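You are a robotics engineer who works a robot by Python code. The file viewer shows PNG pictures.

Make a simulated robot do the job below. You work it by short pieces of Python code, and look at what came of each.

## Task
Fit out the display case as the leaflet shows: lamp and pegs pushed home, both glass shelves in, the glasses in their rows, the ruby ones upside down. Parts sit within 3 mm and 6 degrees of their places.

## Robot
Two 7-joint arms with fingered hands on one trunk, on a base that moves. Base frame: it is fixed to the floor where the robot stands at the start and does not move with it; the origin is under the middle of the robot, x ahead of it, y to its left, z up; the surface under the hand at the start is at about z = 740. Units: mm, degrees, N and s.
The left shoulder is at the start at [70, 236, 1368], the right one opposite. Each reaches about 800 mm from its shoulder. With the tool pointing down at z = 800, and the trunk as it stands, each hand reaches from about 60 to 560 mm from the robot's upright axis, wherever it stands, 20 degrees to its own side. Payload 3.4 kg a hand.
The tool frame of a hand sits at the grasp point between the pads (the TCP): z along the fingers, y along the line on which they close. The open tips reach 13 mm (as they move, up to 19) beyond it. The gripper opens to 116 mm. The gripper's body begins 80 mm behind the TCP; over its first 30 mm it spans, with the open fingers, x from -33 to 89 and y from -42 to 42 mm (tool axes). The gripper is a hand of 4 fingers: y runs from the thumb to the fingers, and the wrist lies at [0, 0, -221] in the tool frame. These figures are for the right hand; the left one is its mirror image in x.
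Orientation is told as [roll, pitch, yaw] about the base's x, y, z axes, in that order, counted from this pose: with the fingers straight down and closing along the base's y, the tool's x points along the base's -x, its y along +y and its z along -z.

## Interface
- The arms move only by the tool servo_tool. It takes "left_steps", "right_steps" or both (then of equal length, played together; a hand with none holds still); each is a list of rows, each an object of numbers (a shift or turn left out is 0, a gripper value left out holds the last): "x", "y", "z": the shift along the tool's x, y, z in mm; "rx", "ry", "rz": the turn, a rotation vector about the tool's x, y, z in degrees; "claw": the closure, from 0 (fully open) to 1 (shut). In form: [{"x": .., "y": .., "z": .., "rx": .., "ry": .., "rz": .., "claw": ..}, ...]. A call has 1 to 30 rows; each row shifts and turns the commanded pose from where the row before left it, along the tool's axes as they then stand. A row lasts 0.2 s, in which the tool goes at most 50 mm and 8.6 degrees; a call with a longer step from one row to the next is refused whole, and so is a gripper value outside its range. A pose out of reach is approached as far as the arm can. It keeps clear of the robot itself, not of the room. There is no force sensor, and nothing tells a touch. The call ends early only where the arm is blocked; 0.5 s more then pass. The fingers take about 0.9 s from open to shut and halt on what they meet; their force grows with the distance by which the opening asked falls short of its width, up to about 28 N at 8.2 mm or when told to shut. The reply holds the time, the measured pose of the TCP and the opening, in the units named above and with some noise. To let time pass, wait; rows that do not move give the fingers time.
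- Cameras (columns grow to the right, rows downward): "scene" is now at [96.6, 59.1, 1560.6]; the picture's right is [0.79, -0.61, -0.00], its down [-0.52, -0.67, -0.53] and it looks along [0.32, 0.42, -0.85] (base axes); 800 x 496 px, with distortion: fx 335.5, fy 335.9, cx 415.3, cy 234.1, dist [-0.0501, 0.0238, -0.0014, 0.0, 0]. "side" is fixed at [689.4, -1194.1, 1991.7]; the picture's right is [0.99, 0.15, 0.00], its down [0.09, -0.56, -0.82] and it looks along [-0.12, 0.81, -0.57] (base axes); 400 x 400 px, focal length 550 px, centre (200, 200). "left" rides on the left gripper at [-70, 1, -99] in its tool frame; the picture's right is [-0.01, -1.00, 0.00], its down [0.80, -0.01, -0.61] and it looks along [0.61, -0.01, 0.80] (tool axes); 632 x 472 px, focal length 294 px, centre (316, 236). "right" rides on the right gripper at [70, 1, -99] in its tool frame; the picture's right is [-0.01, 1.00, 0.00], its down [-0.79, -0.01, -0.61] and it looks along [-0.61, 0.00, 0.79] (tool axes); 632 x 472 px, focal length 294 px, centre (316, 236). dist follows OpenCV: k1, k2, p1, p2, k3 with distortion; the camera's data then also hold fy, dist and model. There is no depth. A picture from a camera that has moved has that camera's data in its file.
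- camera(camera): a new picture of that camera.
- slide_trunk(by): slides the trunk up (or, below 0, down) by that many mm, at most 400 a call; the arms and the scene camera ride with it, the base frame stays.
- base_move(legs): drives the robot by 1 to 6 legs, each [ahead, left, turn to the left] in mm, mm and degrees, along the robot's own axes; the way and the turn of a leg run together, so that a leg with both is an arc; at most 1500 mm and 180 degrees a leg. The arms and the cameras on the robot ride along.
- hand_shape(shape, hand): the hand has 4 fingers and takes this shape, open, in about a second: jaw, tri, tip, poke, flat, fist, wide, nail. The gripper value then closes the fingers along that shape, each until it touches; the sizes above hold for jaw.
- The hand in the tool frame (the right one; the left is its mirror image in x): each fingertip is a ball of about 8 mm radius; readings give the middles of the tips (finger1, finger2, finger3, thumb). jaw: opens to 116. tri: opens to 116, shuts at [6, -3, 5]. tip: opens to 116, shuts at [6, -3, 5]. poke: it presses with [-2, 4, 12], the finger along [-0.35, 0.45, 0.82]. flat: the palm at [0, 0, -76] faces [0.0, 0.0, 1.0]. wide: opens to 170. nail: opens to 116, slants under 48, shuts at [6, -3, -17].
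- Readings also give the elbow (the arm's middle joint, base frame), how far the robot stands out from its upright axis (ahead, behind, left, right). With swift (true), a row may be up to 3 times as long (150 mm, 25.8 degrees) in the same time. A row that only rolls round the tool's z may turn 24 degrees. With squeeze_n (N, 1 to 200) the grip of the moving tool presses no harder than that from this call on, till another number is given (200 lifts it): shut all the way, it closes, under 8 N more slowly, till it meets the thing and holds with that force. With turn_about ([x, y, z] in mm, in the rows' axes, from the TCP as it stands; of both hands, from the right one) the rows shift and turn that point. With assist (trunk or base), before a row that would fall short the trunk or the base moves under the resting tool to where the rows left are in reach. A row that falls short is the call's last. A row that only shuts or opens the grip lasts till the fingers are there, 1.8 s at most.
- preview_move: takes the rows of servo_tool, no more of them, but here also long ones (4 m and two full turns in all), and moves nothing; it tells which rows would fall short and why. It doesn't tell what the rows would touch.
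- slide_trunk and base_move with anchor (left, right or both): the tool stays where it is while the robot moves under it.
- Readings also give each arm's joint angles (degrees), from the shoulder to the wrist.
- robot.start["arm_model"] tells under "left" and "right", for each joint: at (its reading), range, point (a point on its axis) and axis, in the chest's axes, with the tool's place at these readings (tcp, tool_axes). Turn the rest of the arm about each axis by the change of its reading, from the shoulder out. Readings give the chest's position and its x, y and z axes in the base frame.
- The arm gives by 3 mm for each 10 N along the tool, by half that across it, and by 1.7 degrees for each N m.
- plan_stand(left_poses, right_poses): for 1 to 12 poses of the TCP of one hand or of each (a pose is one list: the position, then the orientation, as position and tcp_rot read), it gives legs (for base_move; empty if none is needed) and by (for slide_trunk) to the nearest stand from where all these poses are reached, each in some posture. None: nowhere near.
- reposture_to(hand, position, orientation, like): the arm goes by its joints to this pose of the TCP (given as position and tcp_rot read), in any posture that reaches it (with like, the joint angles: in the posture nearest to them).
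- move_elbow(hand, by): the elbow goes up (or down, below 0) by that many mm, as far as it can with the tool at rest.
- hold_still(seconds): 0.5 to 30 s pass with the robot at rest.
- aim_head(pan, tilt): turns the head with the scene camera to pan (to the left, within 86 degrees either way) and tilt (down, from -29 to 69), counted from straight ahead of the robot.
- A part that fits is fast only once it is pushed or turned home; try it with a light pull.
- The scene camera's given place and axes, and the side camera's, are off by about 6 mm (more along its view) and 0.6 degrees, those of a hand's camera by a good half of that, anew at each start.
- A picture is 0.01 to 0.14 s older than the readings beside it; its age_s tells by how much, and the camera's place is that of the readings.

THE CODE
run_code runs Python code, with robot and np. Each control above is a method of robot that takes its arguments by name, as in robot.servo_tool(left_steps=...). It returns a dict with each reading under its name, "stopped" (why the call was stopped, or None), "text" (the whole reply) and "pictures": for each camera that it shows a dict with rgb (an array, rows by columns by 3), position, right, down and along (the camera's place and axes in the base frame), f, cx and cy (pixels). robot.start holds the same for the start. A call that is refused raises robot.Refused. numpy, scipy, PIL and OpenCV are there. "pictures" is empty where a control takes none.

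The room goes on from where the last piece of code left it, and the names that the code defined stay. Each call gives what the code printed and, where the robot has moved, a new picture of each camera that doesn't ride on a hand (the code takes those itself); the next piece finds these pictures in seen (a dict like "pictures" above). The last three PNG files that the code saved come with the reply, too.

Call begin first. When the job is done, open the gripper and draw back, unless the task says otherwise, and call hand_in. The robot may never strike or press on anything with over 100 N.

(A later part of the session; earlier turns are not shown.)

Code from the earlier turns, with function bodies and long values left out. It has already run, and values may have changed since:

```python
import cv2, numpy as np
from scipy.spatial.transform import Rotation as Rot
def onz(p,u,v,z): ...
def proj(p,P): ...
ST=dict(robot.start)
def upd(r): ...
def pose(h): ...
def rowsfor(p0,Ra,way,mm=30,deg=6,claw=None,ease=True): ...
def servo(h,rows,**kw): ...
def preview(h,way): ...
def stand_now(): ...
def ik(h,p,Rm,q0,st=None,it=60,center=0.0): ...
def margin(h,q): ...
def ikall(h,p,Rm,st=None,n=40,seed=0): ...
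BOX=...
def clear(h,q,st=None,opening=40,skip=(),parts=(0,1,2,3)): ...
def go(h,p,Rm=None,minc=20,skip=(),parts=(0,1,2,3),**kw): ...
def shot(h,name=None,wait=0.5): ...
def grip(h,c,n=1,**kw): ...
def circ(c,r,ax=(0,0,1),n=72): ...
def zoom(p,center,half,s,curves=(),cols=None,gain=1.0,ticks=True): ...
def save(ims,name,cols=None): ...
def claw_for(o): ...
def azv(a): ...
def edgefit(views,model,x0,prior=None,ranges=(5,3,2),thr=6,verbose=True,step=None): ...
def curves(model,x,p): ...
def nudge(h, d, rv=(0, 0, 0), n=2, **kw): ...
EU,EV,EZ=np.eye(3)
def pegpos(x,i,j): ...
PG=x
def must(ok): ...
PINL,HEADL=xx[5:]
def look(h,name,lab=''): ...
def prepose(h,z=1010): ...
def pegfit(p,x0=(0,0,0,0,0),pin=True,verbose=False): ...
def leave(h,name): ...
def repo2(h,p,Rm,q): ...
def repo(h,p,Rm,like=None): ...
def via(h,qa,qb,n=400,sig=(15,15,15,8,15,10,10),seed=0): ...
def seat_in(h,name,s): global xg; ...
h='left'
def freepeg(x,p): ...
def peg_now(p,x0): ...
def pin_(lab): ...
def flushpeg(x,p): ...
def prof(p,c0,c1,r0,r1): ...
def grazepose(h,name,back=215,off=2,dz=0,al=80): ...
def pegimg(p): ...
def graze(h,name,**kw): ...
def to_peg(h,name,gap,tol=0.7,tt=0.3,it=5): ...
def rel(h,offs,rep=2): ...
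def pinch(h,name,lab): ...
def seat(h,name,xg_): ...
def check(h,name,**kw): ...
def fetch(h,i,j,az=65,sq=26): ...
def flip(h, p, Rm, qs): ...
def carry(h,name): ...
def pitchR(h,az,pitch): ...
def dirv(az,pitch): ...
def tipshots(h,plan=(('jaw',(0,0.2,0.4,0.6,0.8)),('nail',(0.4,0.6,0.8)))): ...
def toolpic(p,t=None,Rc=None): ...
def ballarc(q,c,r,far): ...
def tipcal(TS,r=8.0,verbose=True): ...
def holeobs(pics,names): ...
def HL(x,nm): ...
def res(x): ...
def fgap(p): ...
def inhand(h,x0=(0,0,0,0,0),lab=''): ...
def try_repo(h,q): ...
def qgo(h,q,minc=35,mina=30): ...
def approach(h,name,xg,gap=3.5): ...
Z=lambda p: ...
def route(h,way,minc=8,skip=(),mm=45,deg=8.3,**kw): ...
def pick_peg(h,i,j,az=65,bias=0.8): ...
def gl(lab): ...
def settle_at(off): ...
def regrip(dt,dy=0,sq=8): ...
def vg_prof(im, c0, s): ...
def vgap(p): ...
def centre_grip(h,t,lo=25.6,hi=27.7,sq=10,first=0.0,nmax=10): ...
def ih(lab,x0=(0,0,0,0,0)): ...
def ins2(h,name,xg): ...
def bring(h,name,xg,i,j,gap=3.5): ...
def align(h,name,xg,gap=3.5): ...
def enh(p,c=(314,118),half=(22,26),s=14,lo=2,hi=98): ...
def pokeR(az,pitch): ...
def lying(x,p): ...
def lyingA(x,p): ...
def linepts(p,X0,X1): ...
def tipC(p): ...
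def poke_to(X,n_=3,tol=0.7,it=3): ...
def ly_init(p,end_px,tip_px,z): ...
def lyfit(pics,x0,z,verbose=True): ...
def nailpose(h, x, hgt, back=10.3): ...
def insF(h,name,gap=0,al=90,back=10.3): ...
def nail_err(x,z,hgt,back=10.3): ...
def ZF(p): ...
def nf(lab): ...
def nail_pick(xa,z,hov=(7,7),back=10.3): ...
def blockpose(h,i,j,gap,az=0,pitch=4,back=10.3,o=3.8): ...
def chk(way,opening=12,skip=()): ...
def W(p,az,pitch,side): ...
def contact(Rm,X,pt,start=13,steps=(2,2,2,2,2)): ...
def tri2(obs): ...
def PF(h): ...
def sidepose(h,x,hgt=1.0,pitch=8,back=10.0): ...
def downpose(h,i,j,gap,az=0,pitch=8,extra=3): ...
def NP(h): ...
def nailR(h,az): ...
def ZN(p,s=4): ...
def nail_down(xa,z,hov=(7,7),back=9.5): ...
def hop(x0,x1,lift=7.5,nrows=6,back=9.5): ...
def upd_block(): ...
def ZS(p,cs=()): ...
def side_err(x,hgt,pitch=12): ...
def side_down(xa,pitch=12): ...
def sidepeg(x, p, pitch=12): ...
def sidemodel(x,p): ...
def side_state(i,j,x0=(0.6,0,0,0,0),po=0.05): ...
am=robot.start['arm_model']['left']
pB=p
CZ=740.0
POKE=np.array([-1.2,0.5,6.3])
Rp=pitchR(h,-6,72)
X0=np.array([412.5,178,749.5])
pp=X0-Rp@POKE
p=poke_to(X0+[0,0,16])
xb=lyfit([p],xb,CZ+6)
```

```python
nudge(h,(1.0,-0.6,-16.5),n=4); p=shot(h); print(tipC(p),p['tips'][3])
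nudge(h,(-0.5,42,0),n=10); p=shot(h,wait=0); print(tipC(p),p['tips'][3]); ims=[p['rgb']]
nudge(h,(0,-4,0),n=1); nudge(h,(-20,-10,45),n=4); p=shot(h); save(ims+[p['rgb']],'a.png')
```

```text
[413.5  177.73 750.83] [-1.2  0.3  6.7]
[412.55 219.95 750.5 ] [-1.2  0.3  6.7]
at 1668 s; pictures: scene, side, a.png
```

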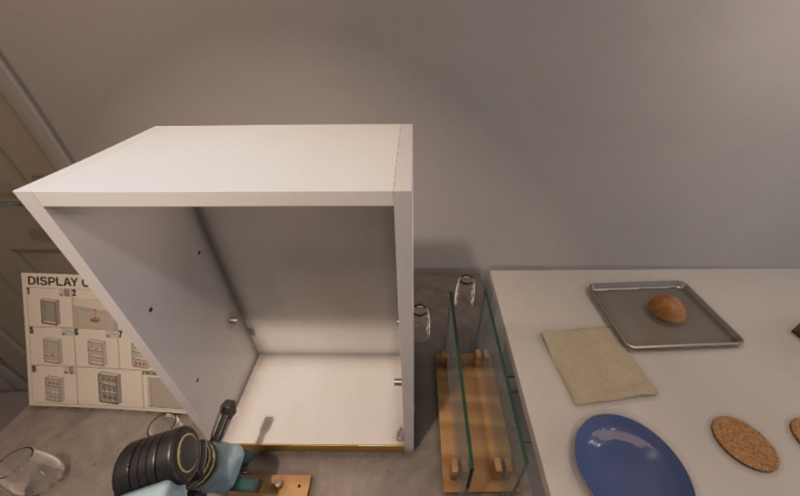

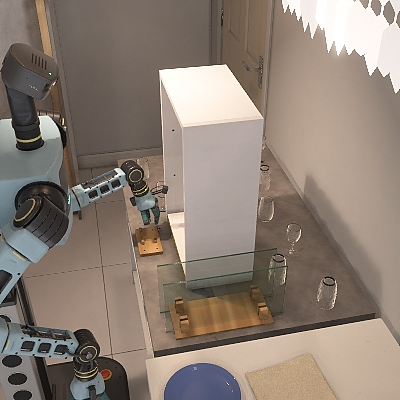

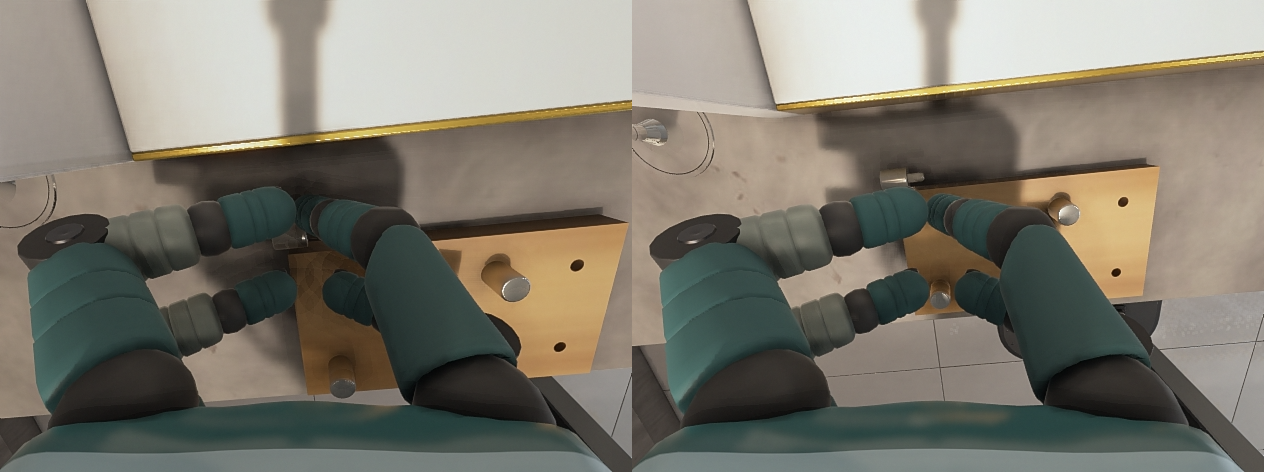

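```python
xb=ly_init(p,(248,179),(293,176),CZ+6); xb=lyfit([p],xb,CZ+6); print(onz(p,272,188,753.5),onz(p,284,315,753.5))
X0=np.array([xb[0]+9.5,xb[1]-10,750.0]); pp=X0-Rp@POKE
must(go(h,pp+[0,0,14],Rp,minc=-10,quiet=True)); p=poke_to(X0+[0,0,14]); nudge(h,X0-tipC(p),n=4)
nudge(h,(-4,24,0),n=7); p=shot(h,wait=0); print(tipC(p),p['tips'][3]); ims=[p['rgb']]
nudge(h,(1,-4,0),n=1); nudge(h,(-30,-5,50),n=4); p=shot(h); save(ims+[p['rgb']],'a.png')
```

```text
edgefit [402.57 223.89 -88.15] n 99 med 0.27 inl 0.67
[398.39 225.57 753.5 ] [317.18 229.55 753.5 ]
tip [411.4  213.55 763.79]
[409.99 237.77 751.32] [-2.3  0.4  6.7]
at 1676 s; pictures: scene, side, a.png
```

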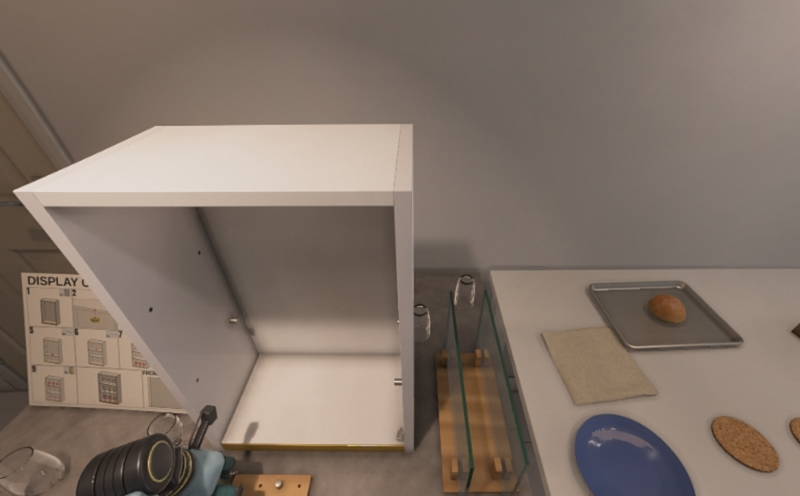

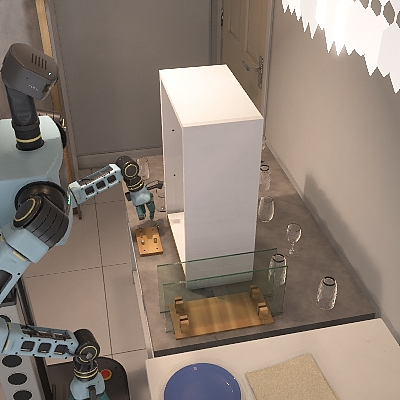

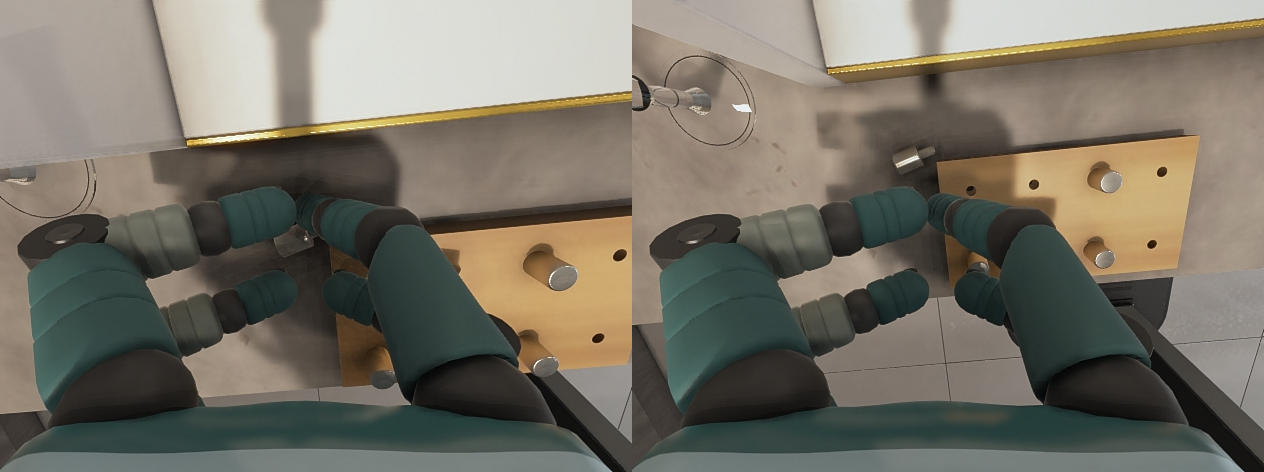

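```python
xb=ly_init(p,(263,165),(302,150),CZ+6); xb=lyfit([p],xb,CZ+6); pB=p
BOX.pop('loosepeg2',None)
for pit in (20,22,25):
    pp,Rm=sidepose(h,xb,1.7,pit)
    for st in [stand_now(),(-60,0,0,1253),(-60,100,0,1200),(-80,200,0,1200)]:
        st=np.array(st,float); qs=ikall(h,pp,Rm,st,n=20)
        qs=sorted(qs,key=lambda q:-min(margin(h,q),20))[:3]
        print(pit,np.round(st),[(np.round(q).tolist(),round(margin(h,q)),clear(h,q,st,22,parts=(0,1,2)),clear(h,q,st,22,skip=('counter',),parts=(3,))) for q in qs[:2]])
save([zoom(p,xb[:3],(45,39),6,curves(lying,xb,p),gain=1.4)],'a.png')
```

```text
edgefit [399.95 240.67 -73.03] n 109 med 0.24 inl 0.75
Traceback (most recent call last):
  File "code245", line 6, in <module>
    st=np.array(st,float); qs=ikall(h,pp,Rm,st,n=20)
                              ~~~~~^^^^^^^^^^^^^^^^^
  File "code11", line 49, in ikall
    q,ok=ik(h,p,Rm,q0,st)
         ~~^^^^^^^^^^^^^^
  File "code11", line 28, in ik
    c,A=chestC(st or stand_now()); pt=A.T@(np.array(p,float)-c); Rt=A.T@Rm
               ^^^^^^^^^^^^^^^^^
ValueError: The truth value of an array with more than one element is ambiguous. Use a.any() or a.all()
at 1676 s; pictures: none, as the robot has not moved
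```

```python
for pit in (20,23):
    pp,Rm=sidepose(h,xb,1.7,pit)
    for st in [tuple(stand_now()),(-60,0,0,1253),(-60,100,0,1200),(-80,200,0,1200)]:
        qs=ikall(h,pp,Rm,st,n=20)
        qs=sorted(qs,key=lambda q:np.abs(q-np.array(ST['left_joint angles'])).sum()-5*min(margin(h,q),20))[:3]
        print(pit,np.round(st),[(np.round(q).tolist(),round(margin(h,q)),clear(h,q,st,22,parts=(0,1,2)),clear(h,q,st,22,skip=('counter',),parts=(3,))) for q in qs[:1]])
save([zoom(p,xb[:3],(45,39),6,curves(lying,xb,p),gain=1.4)],'a.png')
```

```text
20 [   6. -113.    0. 1253.] []
20 [ -60    0    0 1253] [([19.0, 16.0, 21.0, 37.0, 75.0, -90.0, -32.0], 25, (2.5, 'counter', 2), (-6.0, 'case_l', 3))]
20 [ -60  100    0 1200] [([3.0, 10.0, 8.0, 73.0, 82.0, -80.0, -9.0], 33, (2.5, 'counter', 2), (-6.0, 'case_l', 3))]
20 [ -80  200    0 1200] [([6.0, 7.0, -6.0, 73.0, 81.0, -66.0, -4.0], 30, (2.6, 'counter', 2), (-6.0, 'case_l', 3))]
23 [   6. -113.    0. 1253.] [([18.0, 30.0, 22.0, 26.0, 78.0, -98.0, -41.0], 17, (7.7, 'counter', 2), (-6.8, 'case_l', 3))]
23 [ -60    0    0 1253] [([16.0, 15.0, 20.0, 44.0, 74.0, -89.0, -28.0], 26, (7.6, 'counter', 2), (-6.8, 'case_l', 3))]
23 [ -60  100    0 1200] [([2.0, 11.0, 6.0, 76.0, 80.0, -78.0, -6.0], 34, (7.6, 'counter', 2), (-6.8, 'case_l', 3))]
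23 [ -80  200    0 1200] [([6.0, 9.0, -10.0, 76.0, 79.0, -64.0, -0.0], 32, (7.6, 'counter', 2), (-6.8, 'case_l', 3))]
at 1676 s; pictures: a.png
```

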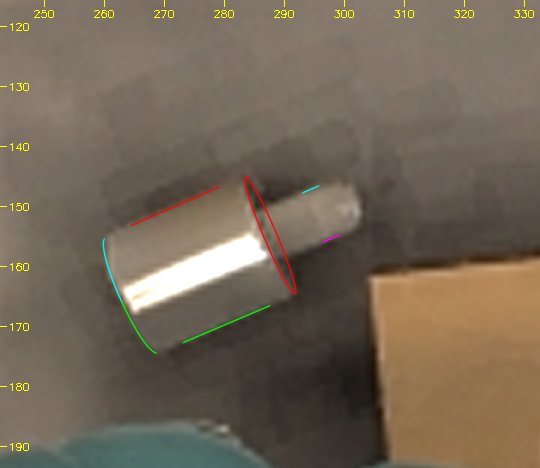

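```python
X0=np.array([413,254.5,750.0]); pp=X0-Rp@POKE
must(go(h,pp+[0,0,14],Rp,minc=-4,quiet=True)); p=poke_to(X0+[0,0,14],it=2); nudge(h,X0-tipC(p),n=4)
nudge(h,(-24,1,0),n=8); p=shot(h,wait=0); print(tipC(p),p['tips'][3]); ims=[p['rgb']]
nudge(h,(3,0,0),n=1); nudge(h,(-30,0,50),n=4); p=shot(h); save(ims+[p['rgb']],'a.png')
```

```text
tip [412.99 253.87 763.61]
[389.75 257.96 750.07] [-2.3  0.4  6.7]
at 1685 s; pictures: scene, side, a.png
```

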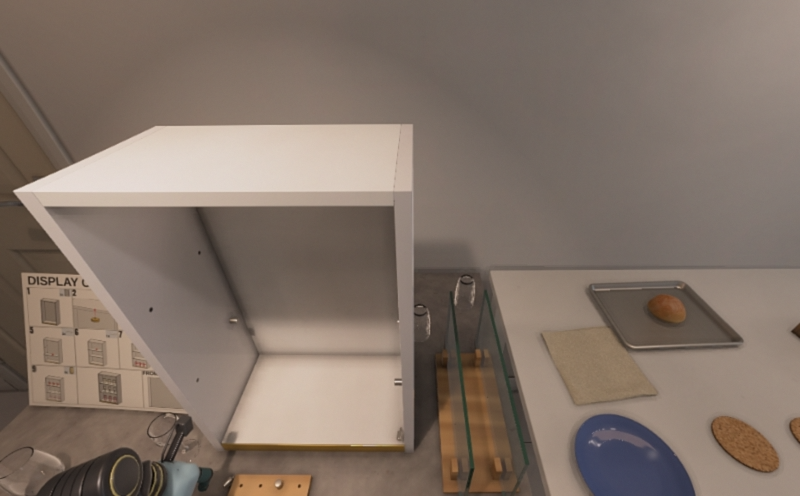

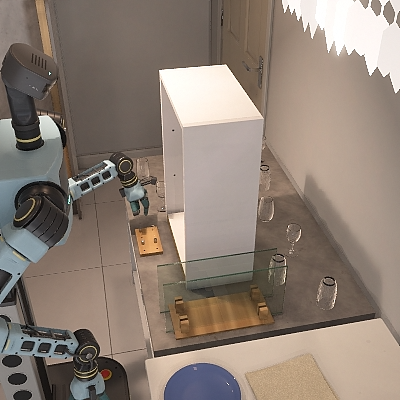

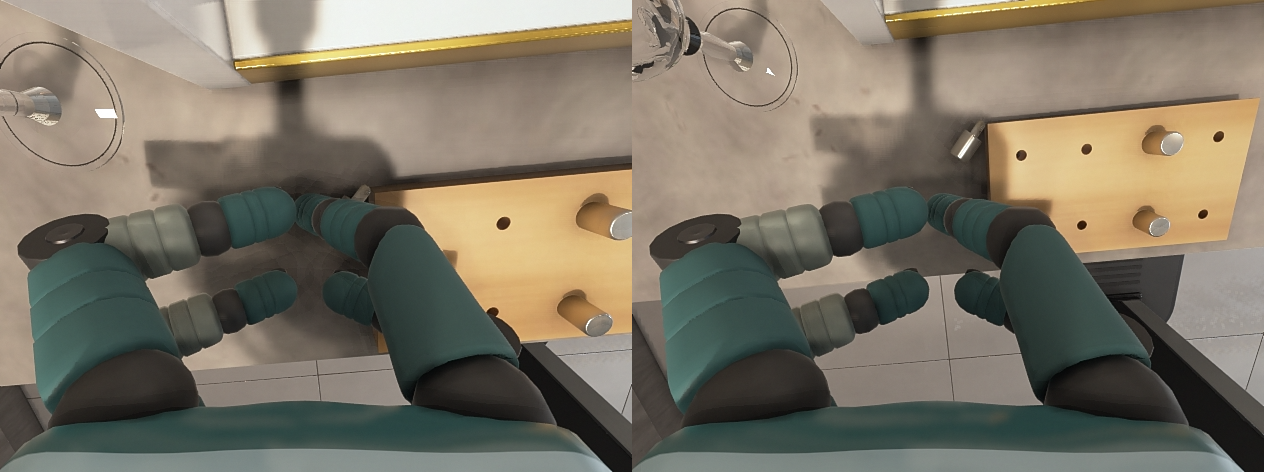

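```python
xb=ly_init(p,(326,156),(348,124),CZ+6); xb=lyfit([p],xb,CZ+6); print(onz(p,356,124,753.5),onz(p,358,190,753.5))
a_=azv(xb[3]); nn=azv(xb[3]+90); hc=xb[:3]-7.0*a_; X0=hc-11*nn-1.5*a_; print(hc,X0)
save([zoom(p,xb[:3],(45,39),6,curves(lying,xb,p)+[circ(np.r_[X0[:2],753.5],7.7)],gain=1.4)],'a.png')
```

```text
edgefit [390.65 237.87 -39.85] n 90 med 0.25 inl 0.8
[395.75 230.37 753.5 ] [360.49 230.61 753.5 ]
[385.28 242.36 746.  ] [377.08 234.87 746.  ]
at 1685 s; pictures: a.png
```

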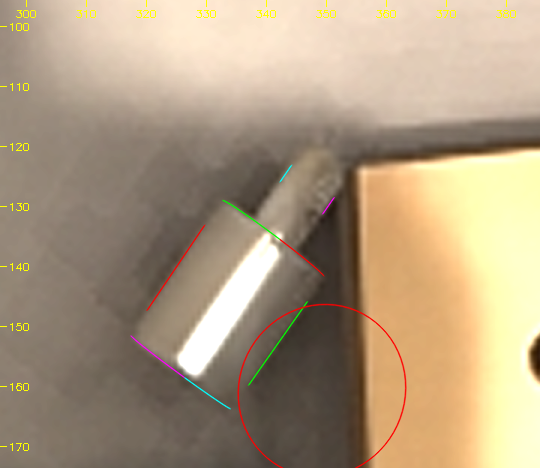

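```python
S=lambda s,hz:hc-s*nn-0.5*a_+[0,0,hz]
X0=S(10,18); pp=X0-Rp@POKE
must(go(h,pp+[0,0,5],Rp,minc=-8,quiet=True)); p=poke_to(X0,it=3); X0=tipC(p)
rel(h,[S(*k)-X0 for k in[(9.5,15),(7,12),(4,10.2),(1,8.8),(-2,7),(-5,5.5),(-8,4.5),(-10,4.2),(-10,4.2)]],rep=1); p=shot(h,wait=0); print(tipC(p),p['tips'][3]); ims=[p['rgb']]
nudge(h,-3*nn,n=1); nudge(h,(-30,10,50),n=4); p=shot(h); save(ims+[p['rgb']],'a.png')
```

```text
tip [378.54 235.08 763.99]
[388.99 246.9  754.5 ] [-0.8  1.3  6.6]
at 1693 s; pictures: scene, side, a.png
```

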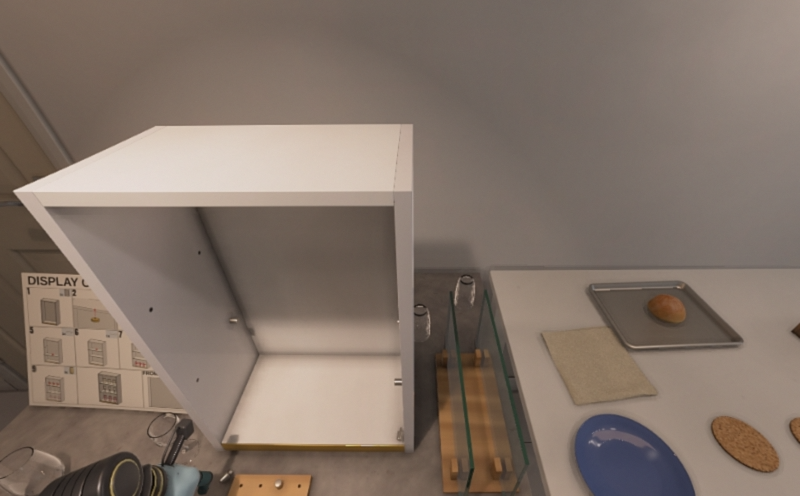

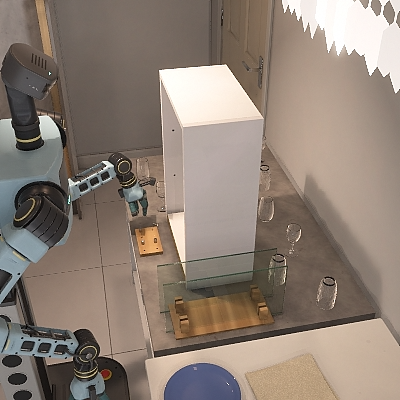

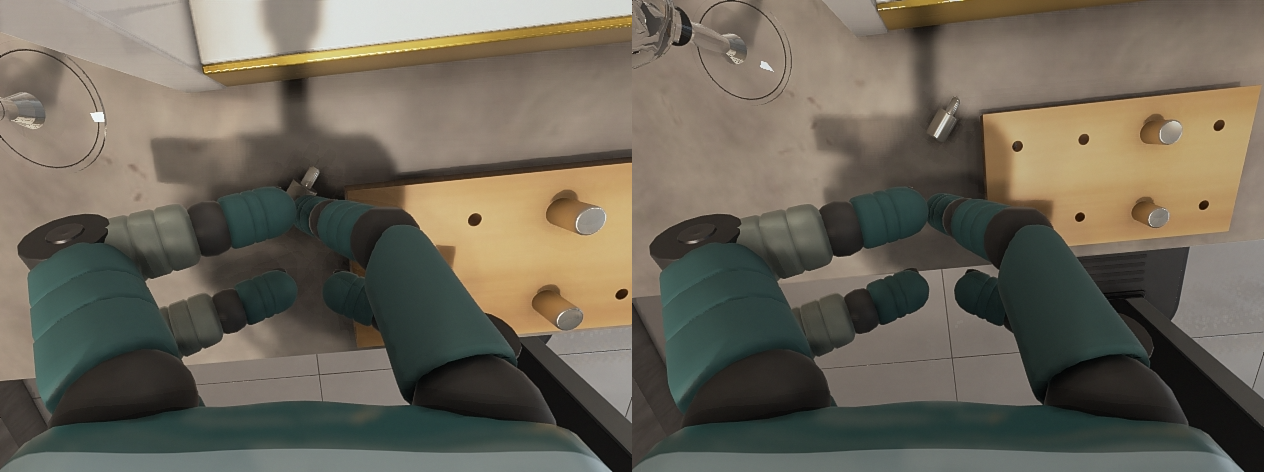

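```python
xb=ly_init(p,(304,137),(326,98),CZ+6); xb=lyfit([p],xb,CZ+6); pB=p; BOX['block']=((317,86,740),(397,230.5,753.7))
for pit in (20,23):
    pp,Rm=sidepose(h,xb,1.7,pit)
    for st in [tuple(stand_now()),(-60,-60,0,1253),(-92,-110,0,1200)]:
        q,ok=ik(h,pp,Rm,np.array(ST['left_joint angles']),st)
        print(pit,np.round(st),ok,np.round(q).tolist(),round(margin(h,q)),clear(h,q,st,20,parts=(0,1,2)),clear(h,q,st,20,skip=('counter',),parts=(3,)))
save([zoom(p,xb[:3],(45,39),6,curves(lying,xb,p),gain=1.4)],'a.png')
```

```text
edgefit [398.47 248.6  -36.98] n 88 med 0.25 inl 0.76
20 [   6. -113.    0. 1253.] True [-18.0, 18.0, 27.0, 70.0, 106.0, -66.0, -21.0] 41 (2.5, 'counter', 2) (0.9, 'block', 3)
20 [ -60  -60    0 1253] True [-10.0, 13.0, 21.0, 70.0, 98.0, -59.0, -16.0] 36 (2.5, 'counter', 2) (0.9, 'block', 3)
20 [ -92 -110    0 1200] True [-4.0, 17.0, 28.0, 71.0, 91.0, -66.0, -7.0] 40 (2.5, 'counter', 2) (0.9, 'block', 3)
23 [   6. -113.    0. 1253.] True [-19.0, 18.0, 27.0, 73.0, 102.0, -64.0, -17.0] 41 (7.6, 'counter', 2) (1.0, 'block', 3)
23 [ -60  -60    0 1253] True [-11.0, 13.0, 22.0, 73.0, 93.0, -58.0, -11.0] 36 (7.6, 'counter', 2) (1.0, 'block', 3)
23 [ -92 -110    0 1200] True [-4.0, 16.0, 28.0, 74.0, 87.0, -66.0, -3.0] 39 (7.6, 'counter', 2) (1.0, 'block', 3)
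at 1693 s; pictures: a.png
```

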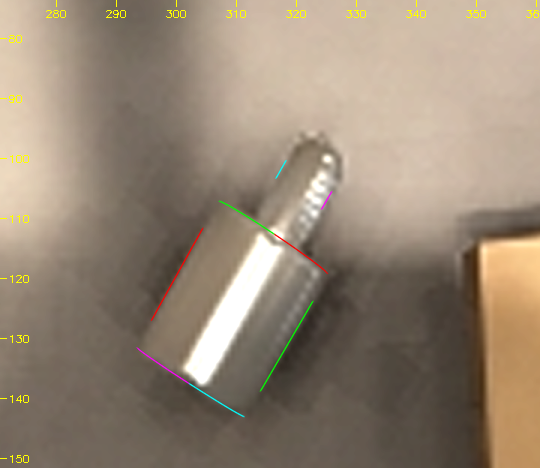

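```python
def side_err(x,hgt,pitch=12):
    p=shot(h); x=lyfit([p],x,x[2],verbose=False); pp,Rm=sidepose(h,x,hgt,pitch); e=pp-p['tcp']; rv=Rot.from_matrix(Rm@p['R'].T).as_rotvec(degrees=True)
    print('peg',x,'e',e,'rv',rv); return x,e,rv,p
def side_down(xa,pitch=12,hov=(7,5)):
    for hg in hov:
        xa,e,rv,p=side_err(xa,hg,pitch); nudge(h,e,rv if np.abs(rv).max()>1.5 else (0,0,0),n=max(2,int(np.linalg.norm(e)/7)+1))
    xa,e,rv,p=side_err(xa,5,pitch); ZS(p,curves(lying,xa,p))
    nudge(h,np.r_[e[:2]*0.7,e[2]-3],n=2)
    for k in range(3):
        p=shot(h,wait=0); print(' cmd',2-1.7*k,'tip centre over axis',(p['tcp']+p['R']@PF(h))[2]-xa[2],p['tips'][1:3].round(1).tolist())
        if k<2: nudge(h,(0,0,-1.7),n=2)
    ZS(p); return xa
upd(robot.hand_shape(shape='jaw',hand='left')); grip(h,claw_for(20),n=2,squeeze_n=200)
pp,Rm=sidepose(h,xb,22,21); ims=[]
must(route(h,[(pp+[-10,10,40],Rm),(pp,Rm)],minc=5)); xb,e,rv,p=side_err(xb,22,21)
save([p['rgb'],zoom(p,xb[:3],(45,39),6,curves(lying,xb,p),gain=1.4)],'a.png')
```

```text
peg [399.19 248.26 746.   -36.8 ] e [-3.15 -2.47 -0.83] rv [-0.03  0.15  0.1 ]
at 1699 s; pictures: scene, side, a.png
```

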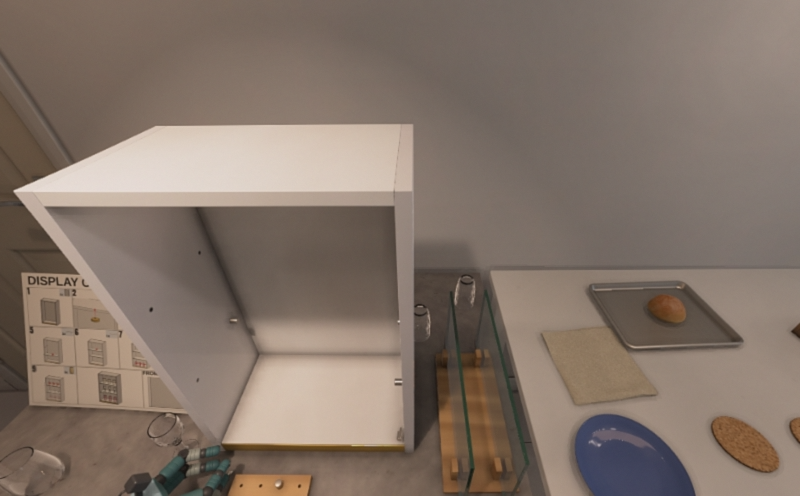

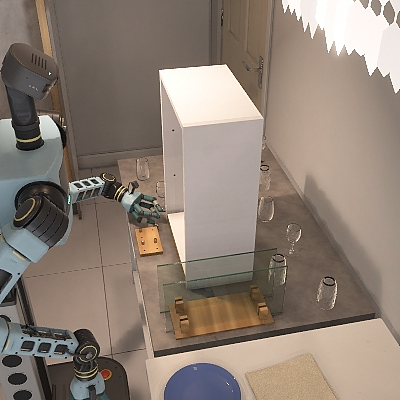

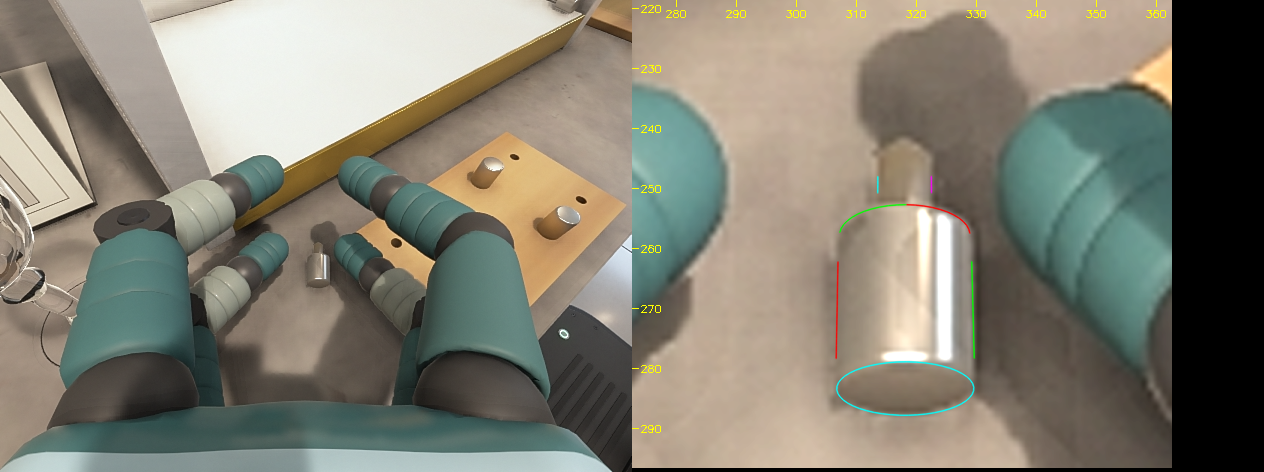

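```python
nudge(h,np.r_[e[:2],e[2]-8],n=3); ims=[]
xb=side_down(xb,21); p=shot(h,wait=0); ims.append(p['rgb']); save(ims,'a.png')
def blockpose2(i,j,gap,az,tp,rel_=21,o=1.0):
    Rm=pitchR(h,az,tp); a=dirv(az,tp-rel_) if False else azv(az)*np.cos(np.radians(tp-rel_))-EZ*np.sin(np.radians(tp-rel_))
    t_=np.cross(Rm[:,1],a); t_*=np.sign(t_@Rm[:,0]*(1 if h=='left' else -1))
    return pegpos(PG,i,j)+[0,0,753.5+gap]-19.1*a-o*t_-Rm@PF(h),Rm
for az,tp in[(0,100),(-15,102),(-15,106),(0,106)]:
    pd=blockpose2(1,3,7,az,tp); p0=pose(h)[0]
    wayD=[(p0+[0,0,35],pitchR(h,-36,30)),(p0+[0,-20,55],pitchR(h,-25,65)),(pd[0]+[0,0,25],pitchR(h,az,tp-5)),pd]; print(az,tp,pd[0]); chk(wayD)
```

```text
peg [398.53 248.27 746.   -36.56] e [ 1.05  0.12 -5.62] rv [0.05 0.24 0.41]
peg [399.39 248.63 746.   -36.57] e [ 1.01  0.21 -2.82] rv [-0.    0.16  0.44]
peg [398.07 247.96 746.   -37.17] e [-1.06 -0.11  0.19] rv [ 0.06  0.17 -0.19]
 cmd 2.0 tip centre over axis 0.6670903724291293 [[18.9, 17.7, 5.4], [18.9, -17.3, 5.2]]
 cmd 0.30000000000000004 tip centre over axis 2.207925366218433 [[18.9, 17.7, 5.4], [18.9, -17.3, 5.2]]
 cmd -1.4 tip centre over axis 1.3650211167247335 [[19.2, 18.4, 3.7], [18.9, -17.3, 5.2]]
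0 100 [395.95 212.99 780.57]
True (23.5, 'case_l', 3) [-19.   8.  37.  90.  80. -71.  -1.] 31
True (15.6, 'case_l', 3) [-19.  12.  22. 115.  34. -81.  51.] 29
True (14.0, 'case_l', 3) [   2.   10.    8.   99.    9. -108.   83.] 7
True (10.7, 'case_l', 1) [   6.   10.    6.   90.    8. -107.   83.] 8
every row is in reach
-15 102 [396.04 208.46 779.97]
True (23.5, 'case_l', 3) [-19.   8.  37.  90.  80. -71.  -1.] 31
True (15.6, 'case_l', 3) [-19.  12.  22. 115.  34. -81.  51.] 29
True (12.9, 'case_l', 3) [   3.   14.    3.   98.   12. -108.   74.] 7
True (12.9, 'block', 3) [   7.   14.    0.   89.   10. -107.   74.] 8
every row is in reach
-15 106 [397.32 208.12 778.7 ]
True (23.5, 'case_l', 3) [-19.   8.  37.  90.  80. -71.  -1.] 31
True (15.6, 'case_l', 3) [-19.  12.  22. 115.  34. -81.  51.] 29
True (12.1, 'case_l', 3) [   6.   14.    1.   94.   11. -111.   74.] 4
True (11.3, 'block', 3) [  10.   14.   -2.   84.   10. -110.   74.] 5
every row is in reach
0 106 [397.96 212.99 778.7 ]
True (23.5, 'case_l', 3) [-19.   8.  37.  90.  80. -71.  -1.] 31
True (15.6, 'case_l', 3) [-19.  12.  22. 115.  34. -81.  51.] 29
True (8.2, 'case_l', 1) [   7.   11.    6.   92.    9. -112.   84.] 3
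True (10.4, 'case_l', 3) [  11.   11.    4.   82.    8. -110.   84.] 5
every row is in reach
at 1705 s; pictures: scene, side, a.png
```

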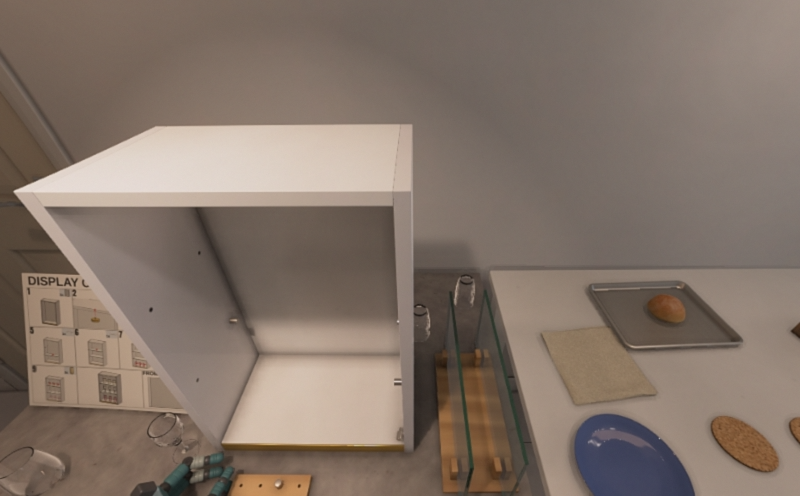

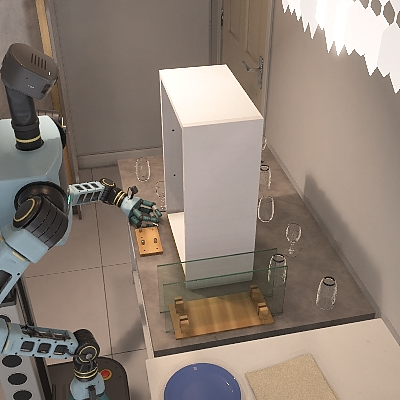

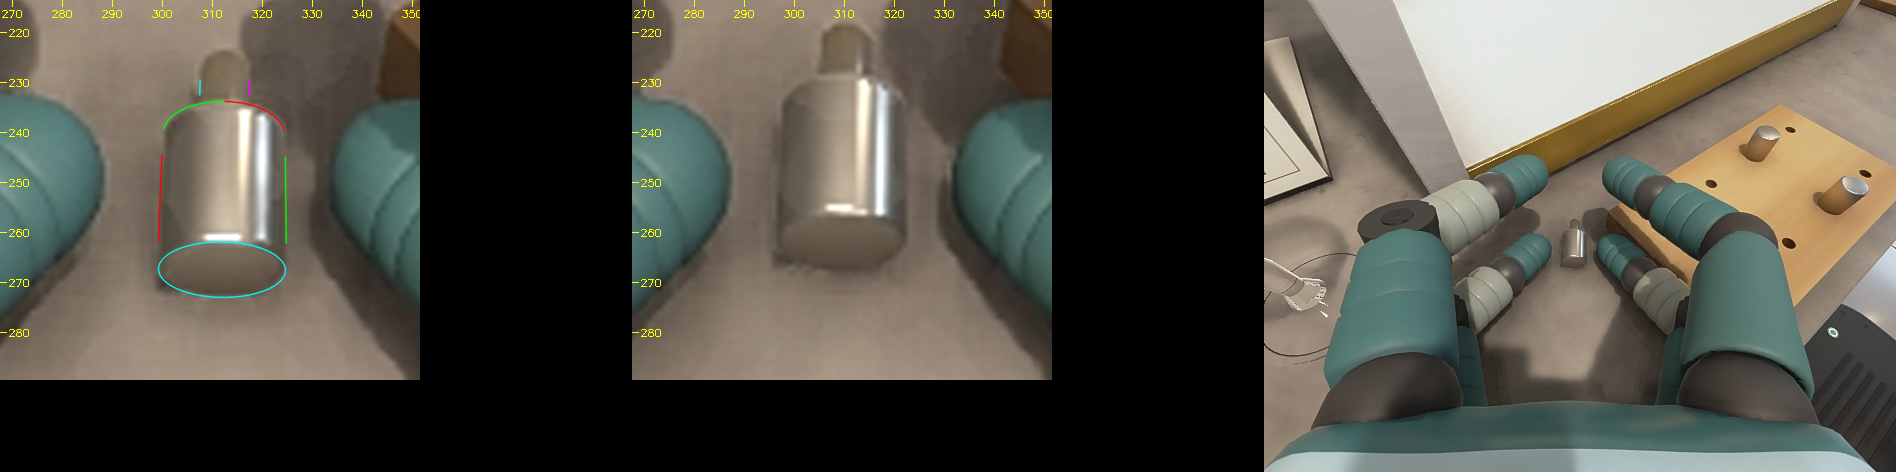

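```python
ims=[]
servo(h,[{'claw':claw_for(15.5)},{}]); o=grip(h,1,n=2,squeeze_n=5); p=shot(h,wait=0); print('open',o,p['tips'].round(1).tolist()); ZS(p)
nudge(h,(0,0,8),n=2); p=shot(h,wait=0); print('open',ST['left_opening'],p['tips'].round(1).tolist()); ZS(p)
REL=21
def sidepeg(x,p,pitch=None):
    sx=1 if h=='left' else -1; a_=np.radians(REL)
    a=np.array([-sx*np.sin(a_),0,np.cos(a_)]); t_=np.array([sx*np.cos(a_),0,np.sin(a_)]); y=np.array([0,1.,0])
    c=PF(h)+x[0]*t_+x[1]*y+x[2]*a; a=a+np.tan(np.radians(x[3]))*t_+np.tan(np.radians(x[4]))*y; a/=np.linalg.norm(a)
    return p['tcp']+p['R']@(c+10*a),p['R']@a
x=edgefit([p],sidemodel,[1,0,0,0,0],prior=[1,1,1.5,3,3],ranges=(4,2,2),thr=3)
save(ims,'a.png')
```

```text
open 2.7 [[-19.1, 5.6, 3.7], [19.1, 11.0, 4.9], [19.1, -11.7, 5.1], [-19.0, -5.8, 4.2]]
open 2.7 [[-19.1, 5.6, 3.7], [19.1, 11.0, 4.9], [19.1, -11.7, 5.1], [-19.0, -5.8, 4.2]]
edgefit [ 2.31 -0.19  1.54 -0.71 -2.53] n 117 med 0.22 inl 0.81
at 1708 s; pictures: scene, side, a.png
```

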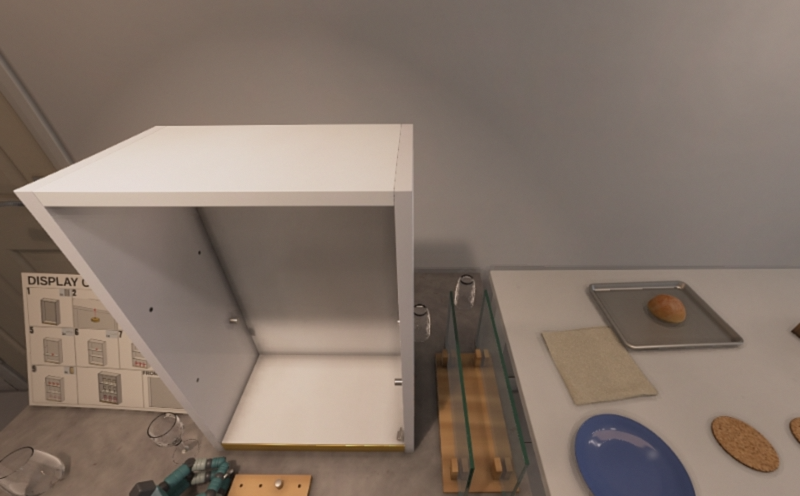

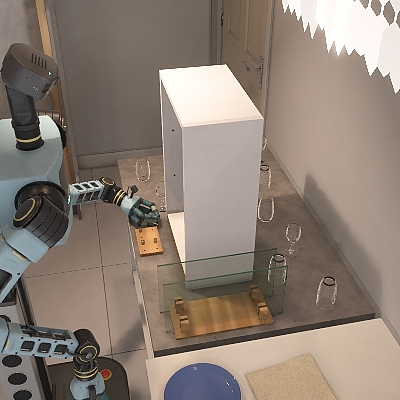

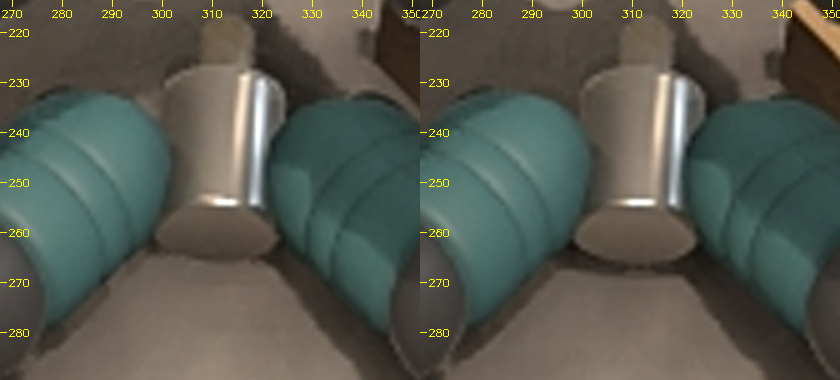

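```python
pd=blockpose2(1,3,8,-15,104); p0=pose(h)[0]
wayD=[(p0+[0,0,25],pitchR(h,-36,30)),(p0+[0,-20,48],pitchR(h,-25,65)),(pd[0]+[0,0,22],pitchR(h,-15,98)),pd]
ok=route(h,wayD,minc=-3,skip=('counter',))
x,tip,a,Y,p=side_state(1,3,np.array([1.0,-0.2,0.5,0,-2])); print(p['tips'].round(1).tolist(),p['tcp'])
def SV(p,tip): return [zoom(p,proj(toolpic(p),PF(h)),(42,45),8,curves(sidemodel,x,p)+[tip[None],np.r_[tip[:2],753.5][None]],gain=1.5),zoom(p,(311,222),(21,22),16,[tip[None],np.r_[tip[:2],753.5][None]],gain=2.0)]
save(SV(p,tip),'a.png')
```

```text
edgefit [ 1.   -0.47  0.84 -4.45 -2.98] n 116 med 0.39 inl 0.78
tip [381.11 210.72 762.18] a [ 0.18 -0.1  -0.98] hole [379.12 212.99 753.5 ] [382.41 210.3  753.5 ]
[[-19.1, 5.6, 3.7], [19.1, 11.0, 4.9], [19.1, -11.7, 5.1], [-19.2, -6.1, 3.2]] [397.55 207.78 781.6 ]
at 1712 s; pictures: scene, side, a.png
```

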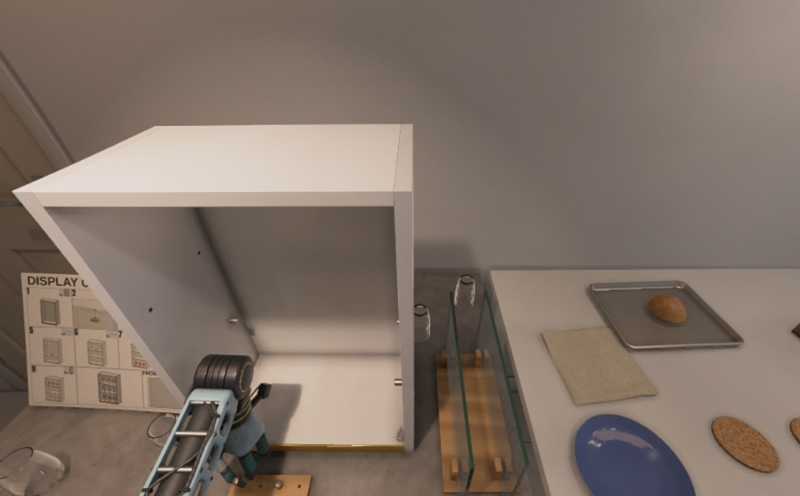

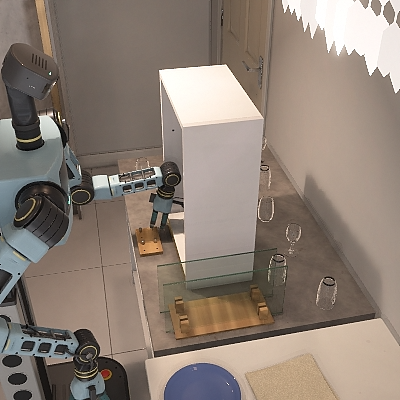

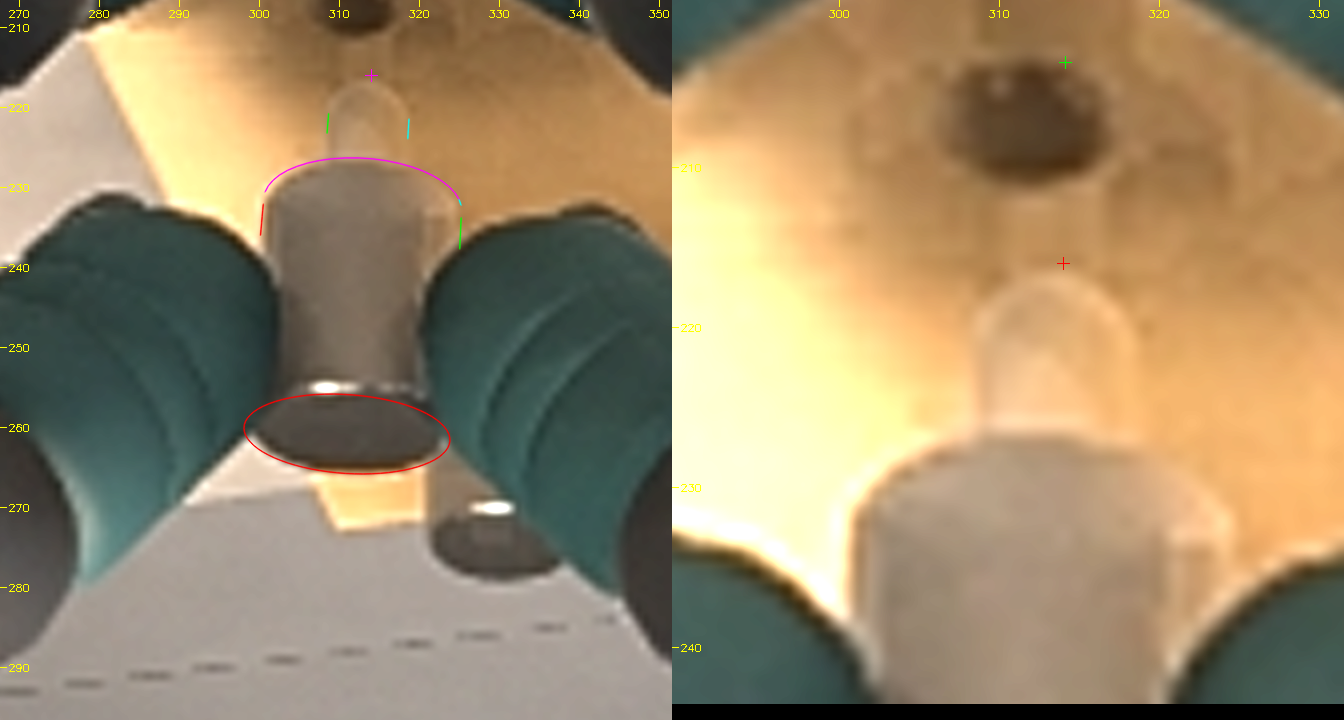

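```python
xs=[]
for k in range(3):
    p=shot(h,wait=0); xs.append(edgefit([p],sidemodel,[2.5,-0.4,2,-3,-3],prior=[3,1,3,4,3],ranges=(3,2,2),thr=3))
Y=onz(p,311.8,207.1,753.5); print(Y,ST['t'])
for o in (1,2,3,4):
    x=edgefit([p],sidemodel,[o,-0.4,0.8+(o-1)*0.55,-3,-3],prior=[.02,1,3,4,3],ranges=(3,2,2),thr=3); s,a=sidepeg(x,p); print(o,s+PINL*a,a,'err',Y-(s+PINL*a))
```

```text
edgefit [ 3.81 -0.52  2.38 -3.01 -2.72] n 115 med 0.25 inl 0.77
edgefit [ 3.74 -0.52  2.32 -3.5  -2.8 ] n 116 med 0.26 inl 0.79
edgefit [ 3.73 -0.51  2.35 -3.05 -2.87] n 116 med 0.26 inl 0.78
[378.77 212.54 753.5 ] 1711.6
edgefit [ 1.   -0.56  0.8  -4.71 -2.77] n 116 med 0.45 inl 0.74
1 [381.18 210.68 762.23] [ 0.18 -0.1  -0.98] err [-2.41  1.86 -8.73]
edgefit [ 2.   -0.51  1.38 -3.7  -2.84] n 116 med 0.27 inl 0.77
2 [379.98 211.03 761.47] [ 0.17 -0.09 -0.98] err [-1.21  1.5  -7.97]
edgefit [ 3.   -0.53  1.91 -3.26 -2.78] n 116 med 0.26 inl 0.75
3 [378.95 211.32 760.79] [ 0.16 -0.09 -0.98] err [-0.18  1.22 -7.29]
edgefit [ 4.   -0.5   2.49 -3.07 -2.91] n 116 med 0.26 inl 0.79
4 [377.99 211.56 760.09] [ 0.16 -0.09 -0.98] err [ 0.78  0.98 -6.59]
at 1712 s; pictures: none, as the robot has not moved
```

```python
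servo(h,rowsfor(pose(h)[0],pose(h)[1],[(pose(h)[0]+[-1.3,1.5,-6.3],pose(h)[1])]))
p=shot(h,wait=0); x=edgefit([p],sidemodel,[3.7,-0.5,2.3,-3,-3],prior=[3,1,3,4,3],ranges=(3,2,2),thr=3); o=x[0]-1.8
x=edgefit([p],sidemodel,x-[1.8,0,1,0,0],prior=[.02,1,3,4,3],ranges=(3,2,2),thr=3); s,a=sidepeg(x,p); tip=s+PINL*a; print(tip,ST['t'])
save(SV(p,tip),'a.png')
```

```text
edgefit [ 3.9  -0.55  2.41 -3.3  -1.95] n 115 med 0.24 inl 0.82
edgefit [ 2.1  -0.57  1.45 -3.64 -1.87] n 116 med 0.27 inl 0.79
[379.05 213.28 754.82] 1712.3
at 1712 s; pictures: scene, side, a.png
```

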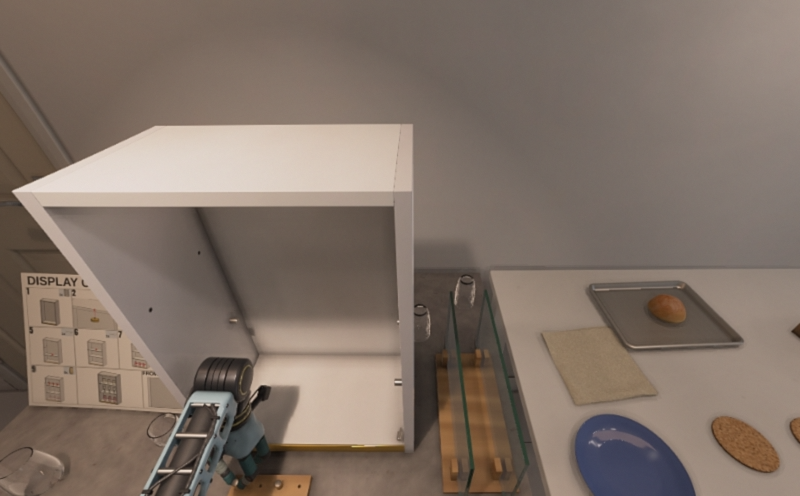

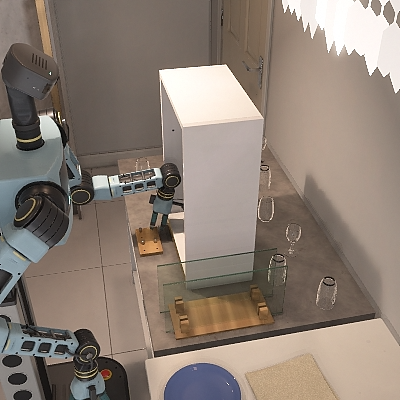

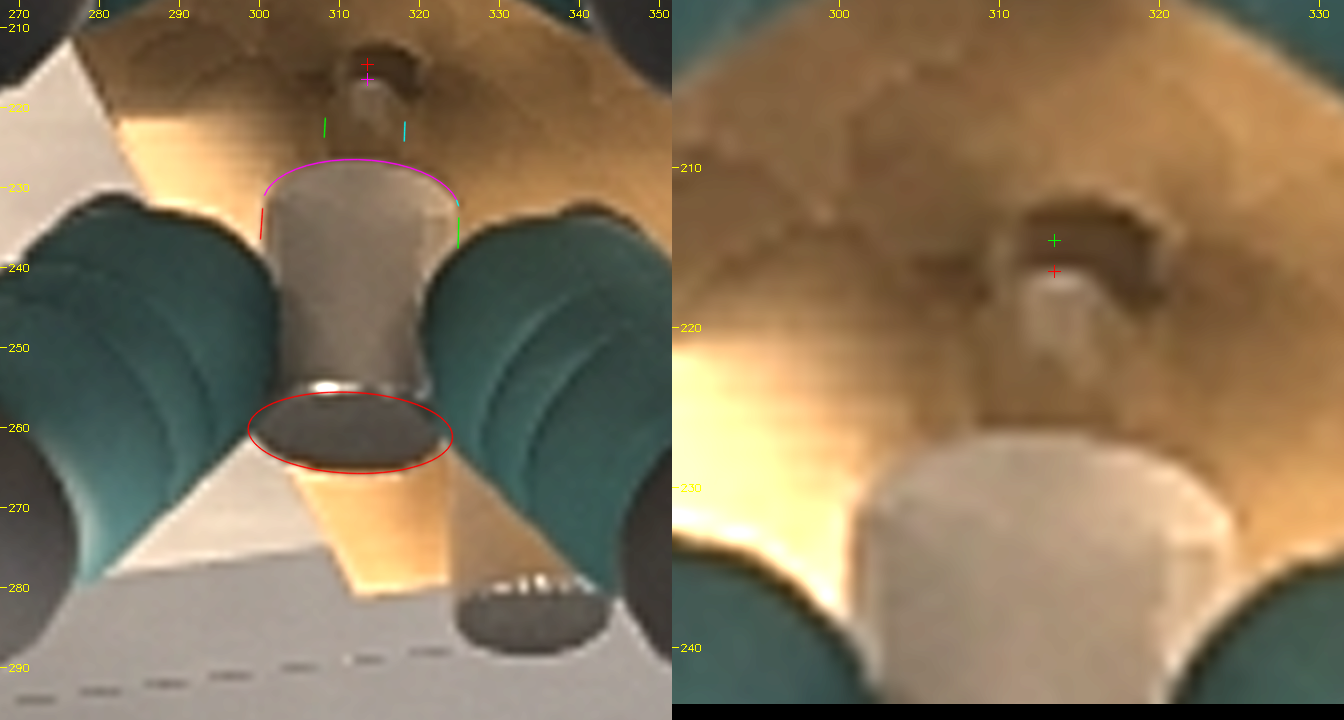

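```python
rel(h,[(-0.6,-1.1,0),(-0.6,-1.1,-2),(-0.3,-1.3,-4),(0.8,-1.8,-5.2),(1.6,-2.2,-6.5)],rep=1)
p=shot(h,wait=0); x=edgefit([p],sidemodel,x+[0,0,0,5,2],prior=[.02,1,3,6,3],ranges=(3,2,2),thr=3); s,a=sidepeg(x,p); tip=s+PINL*a; print(tip,a,ST['t'],p['tcp'])
save(SV(p,tip),'a.png')
```

```text
edgefit [ 2.1  -0.42  1.36 -2.87 -1.15] n 118 med 0.27 inl 0.74
[379.44 211.62 747.24] [ 0.16 -0.06 -0.98] 1714.3 [397.16 207.68 767.47]
at 1714 s; pictures: scene, side, a.png
```

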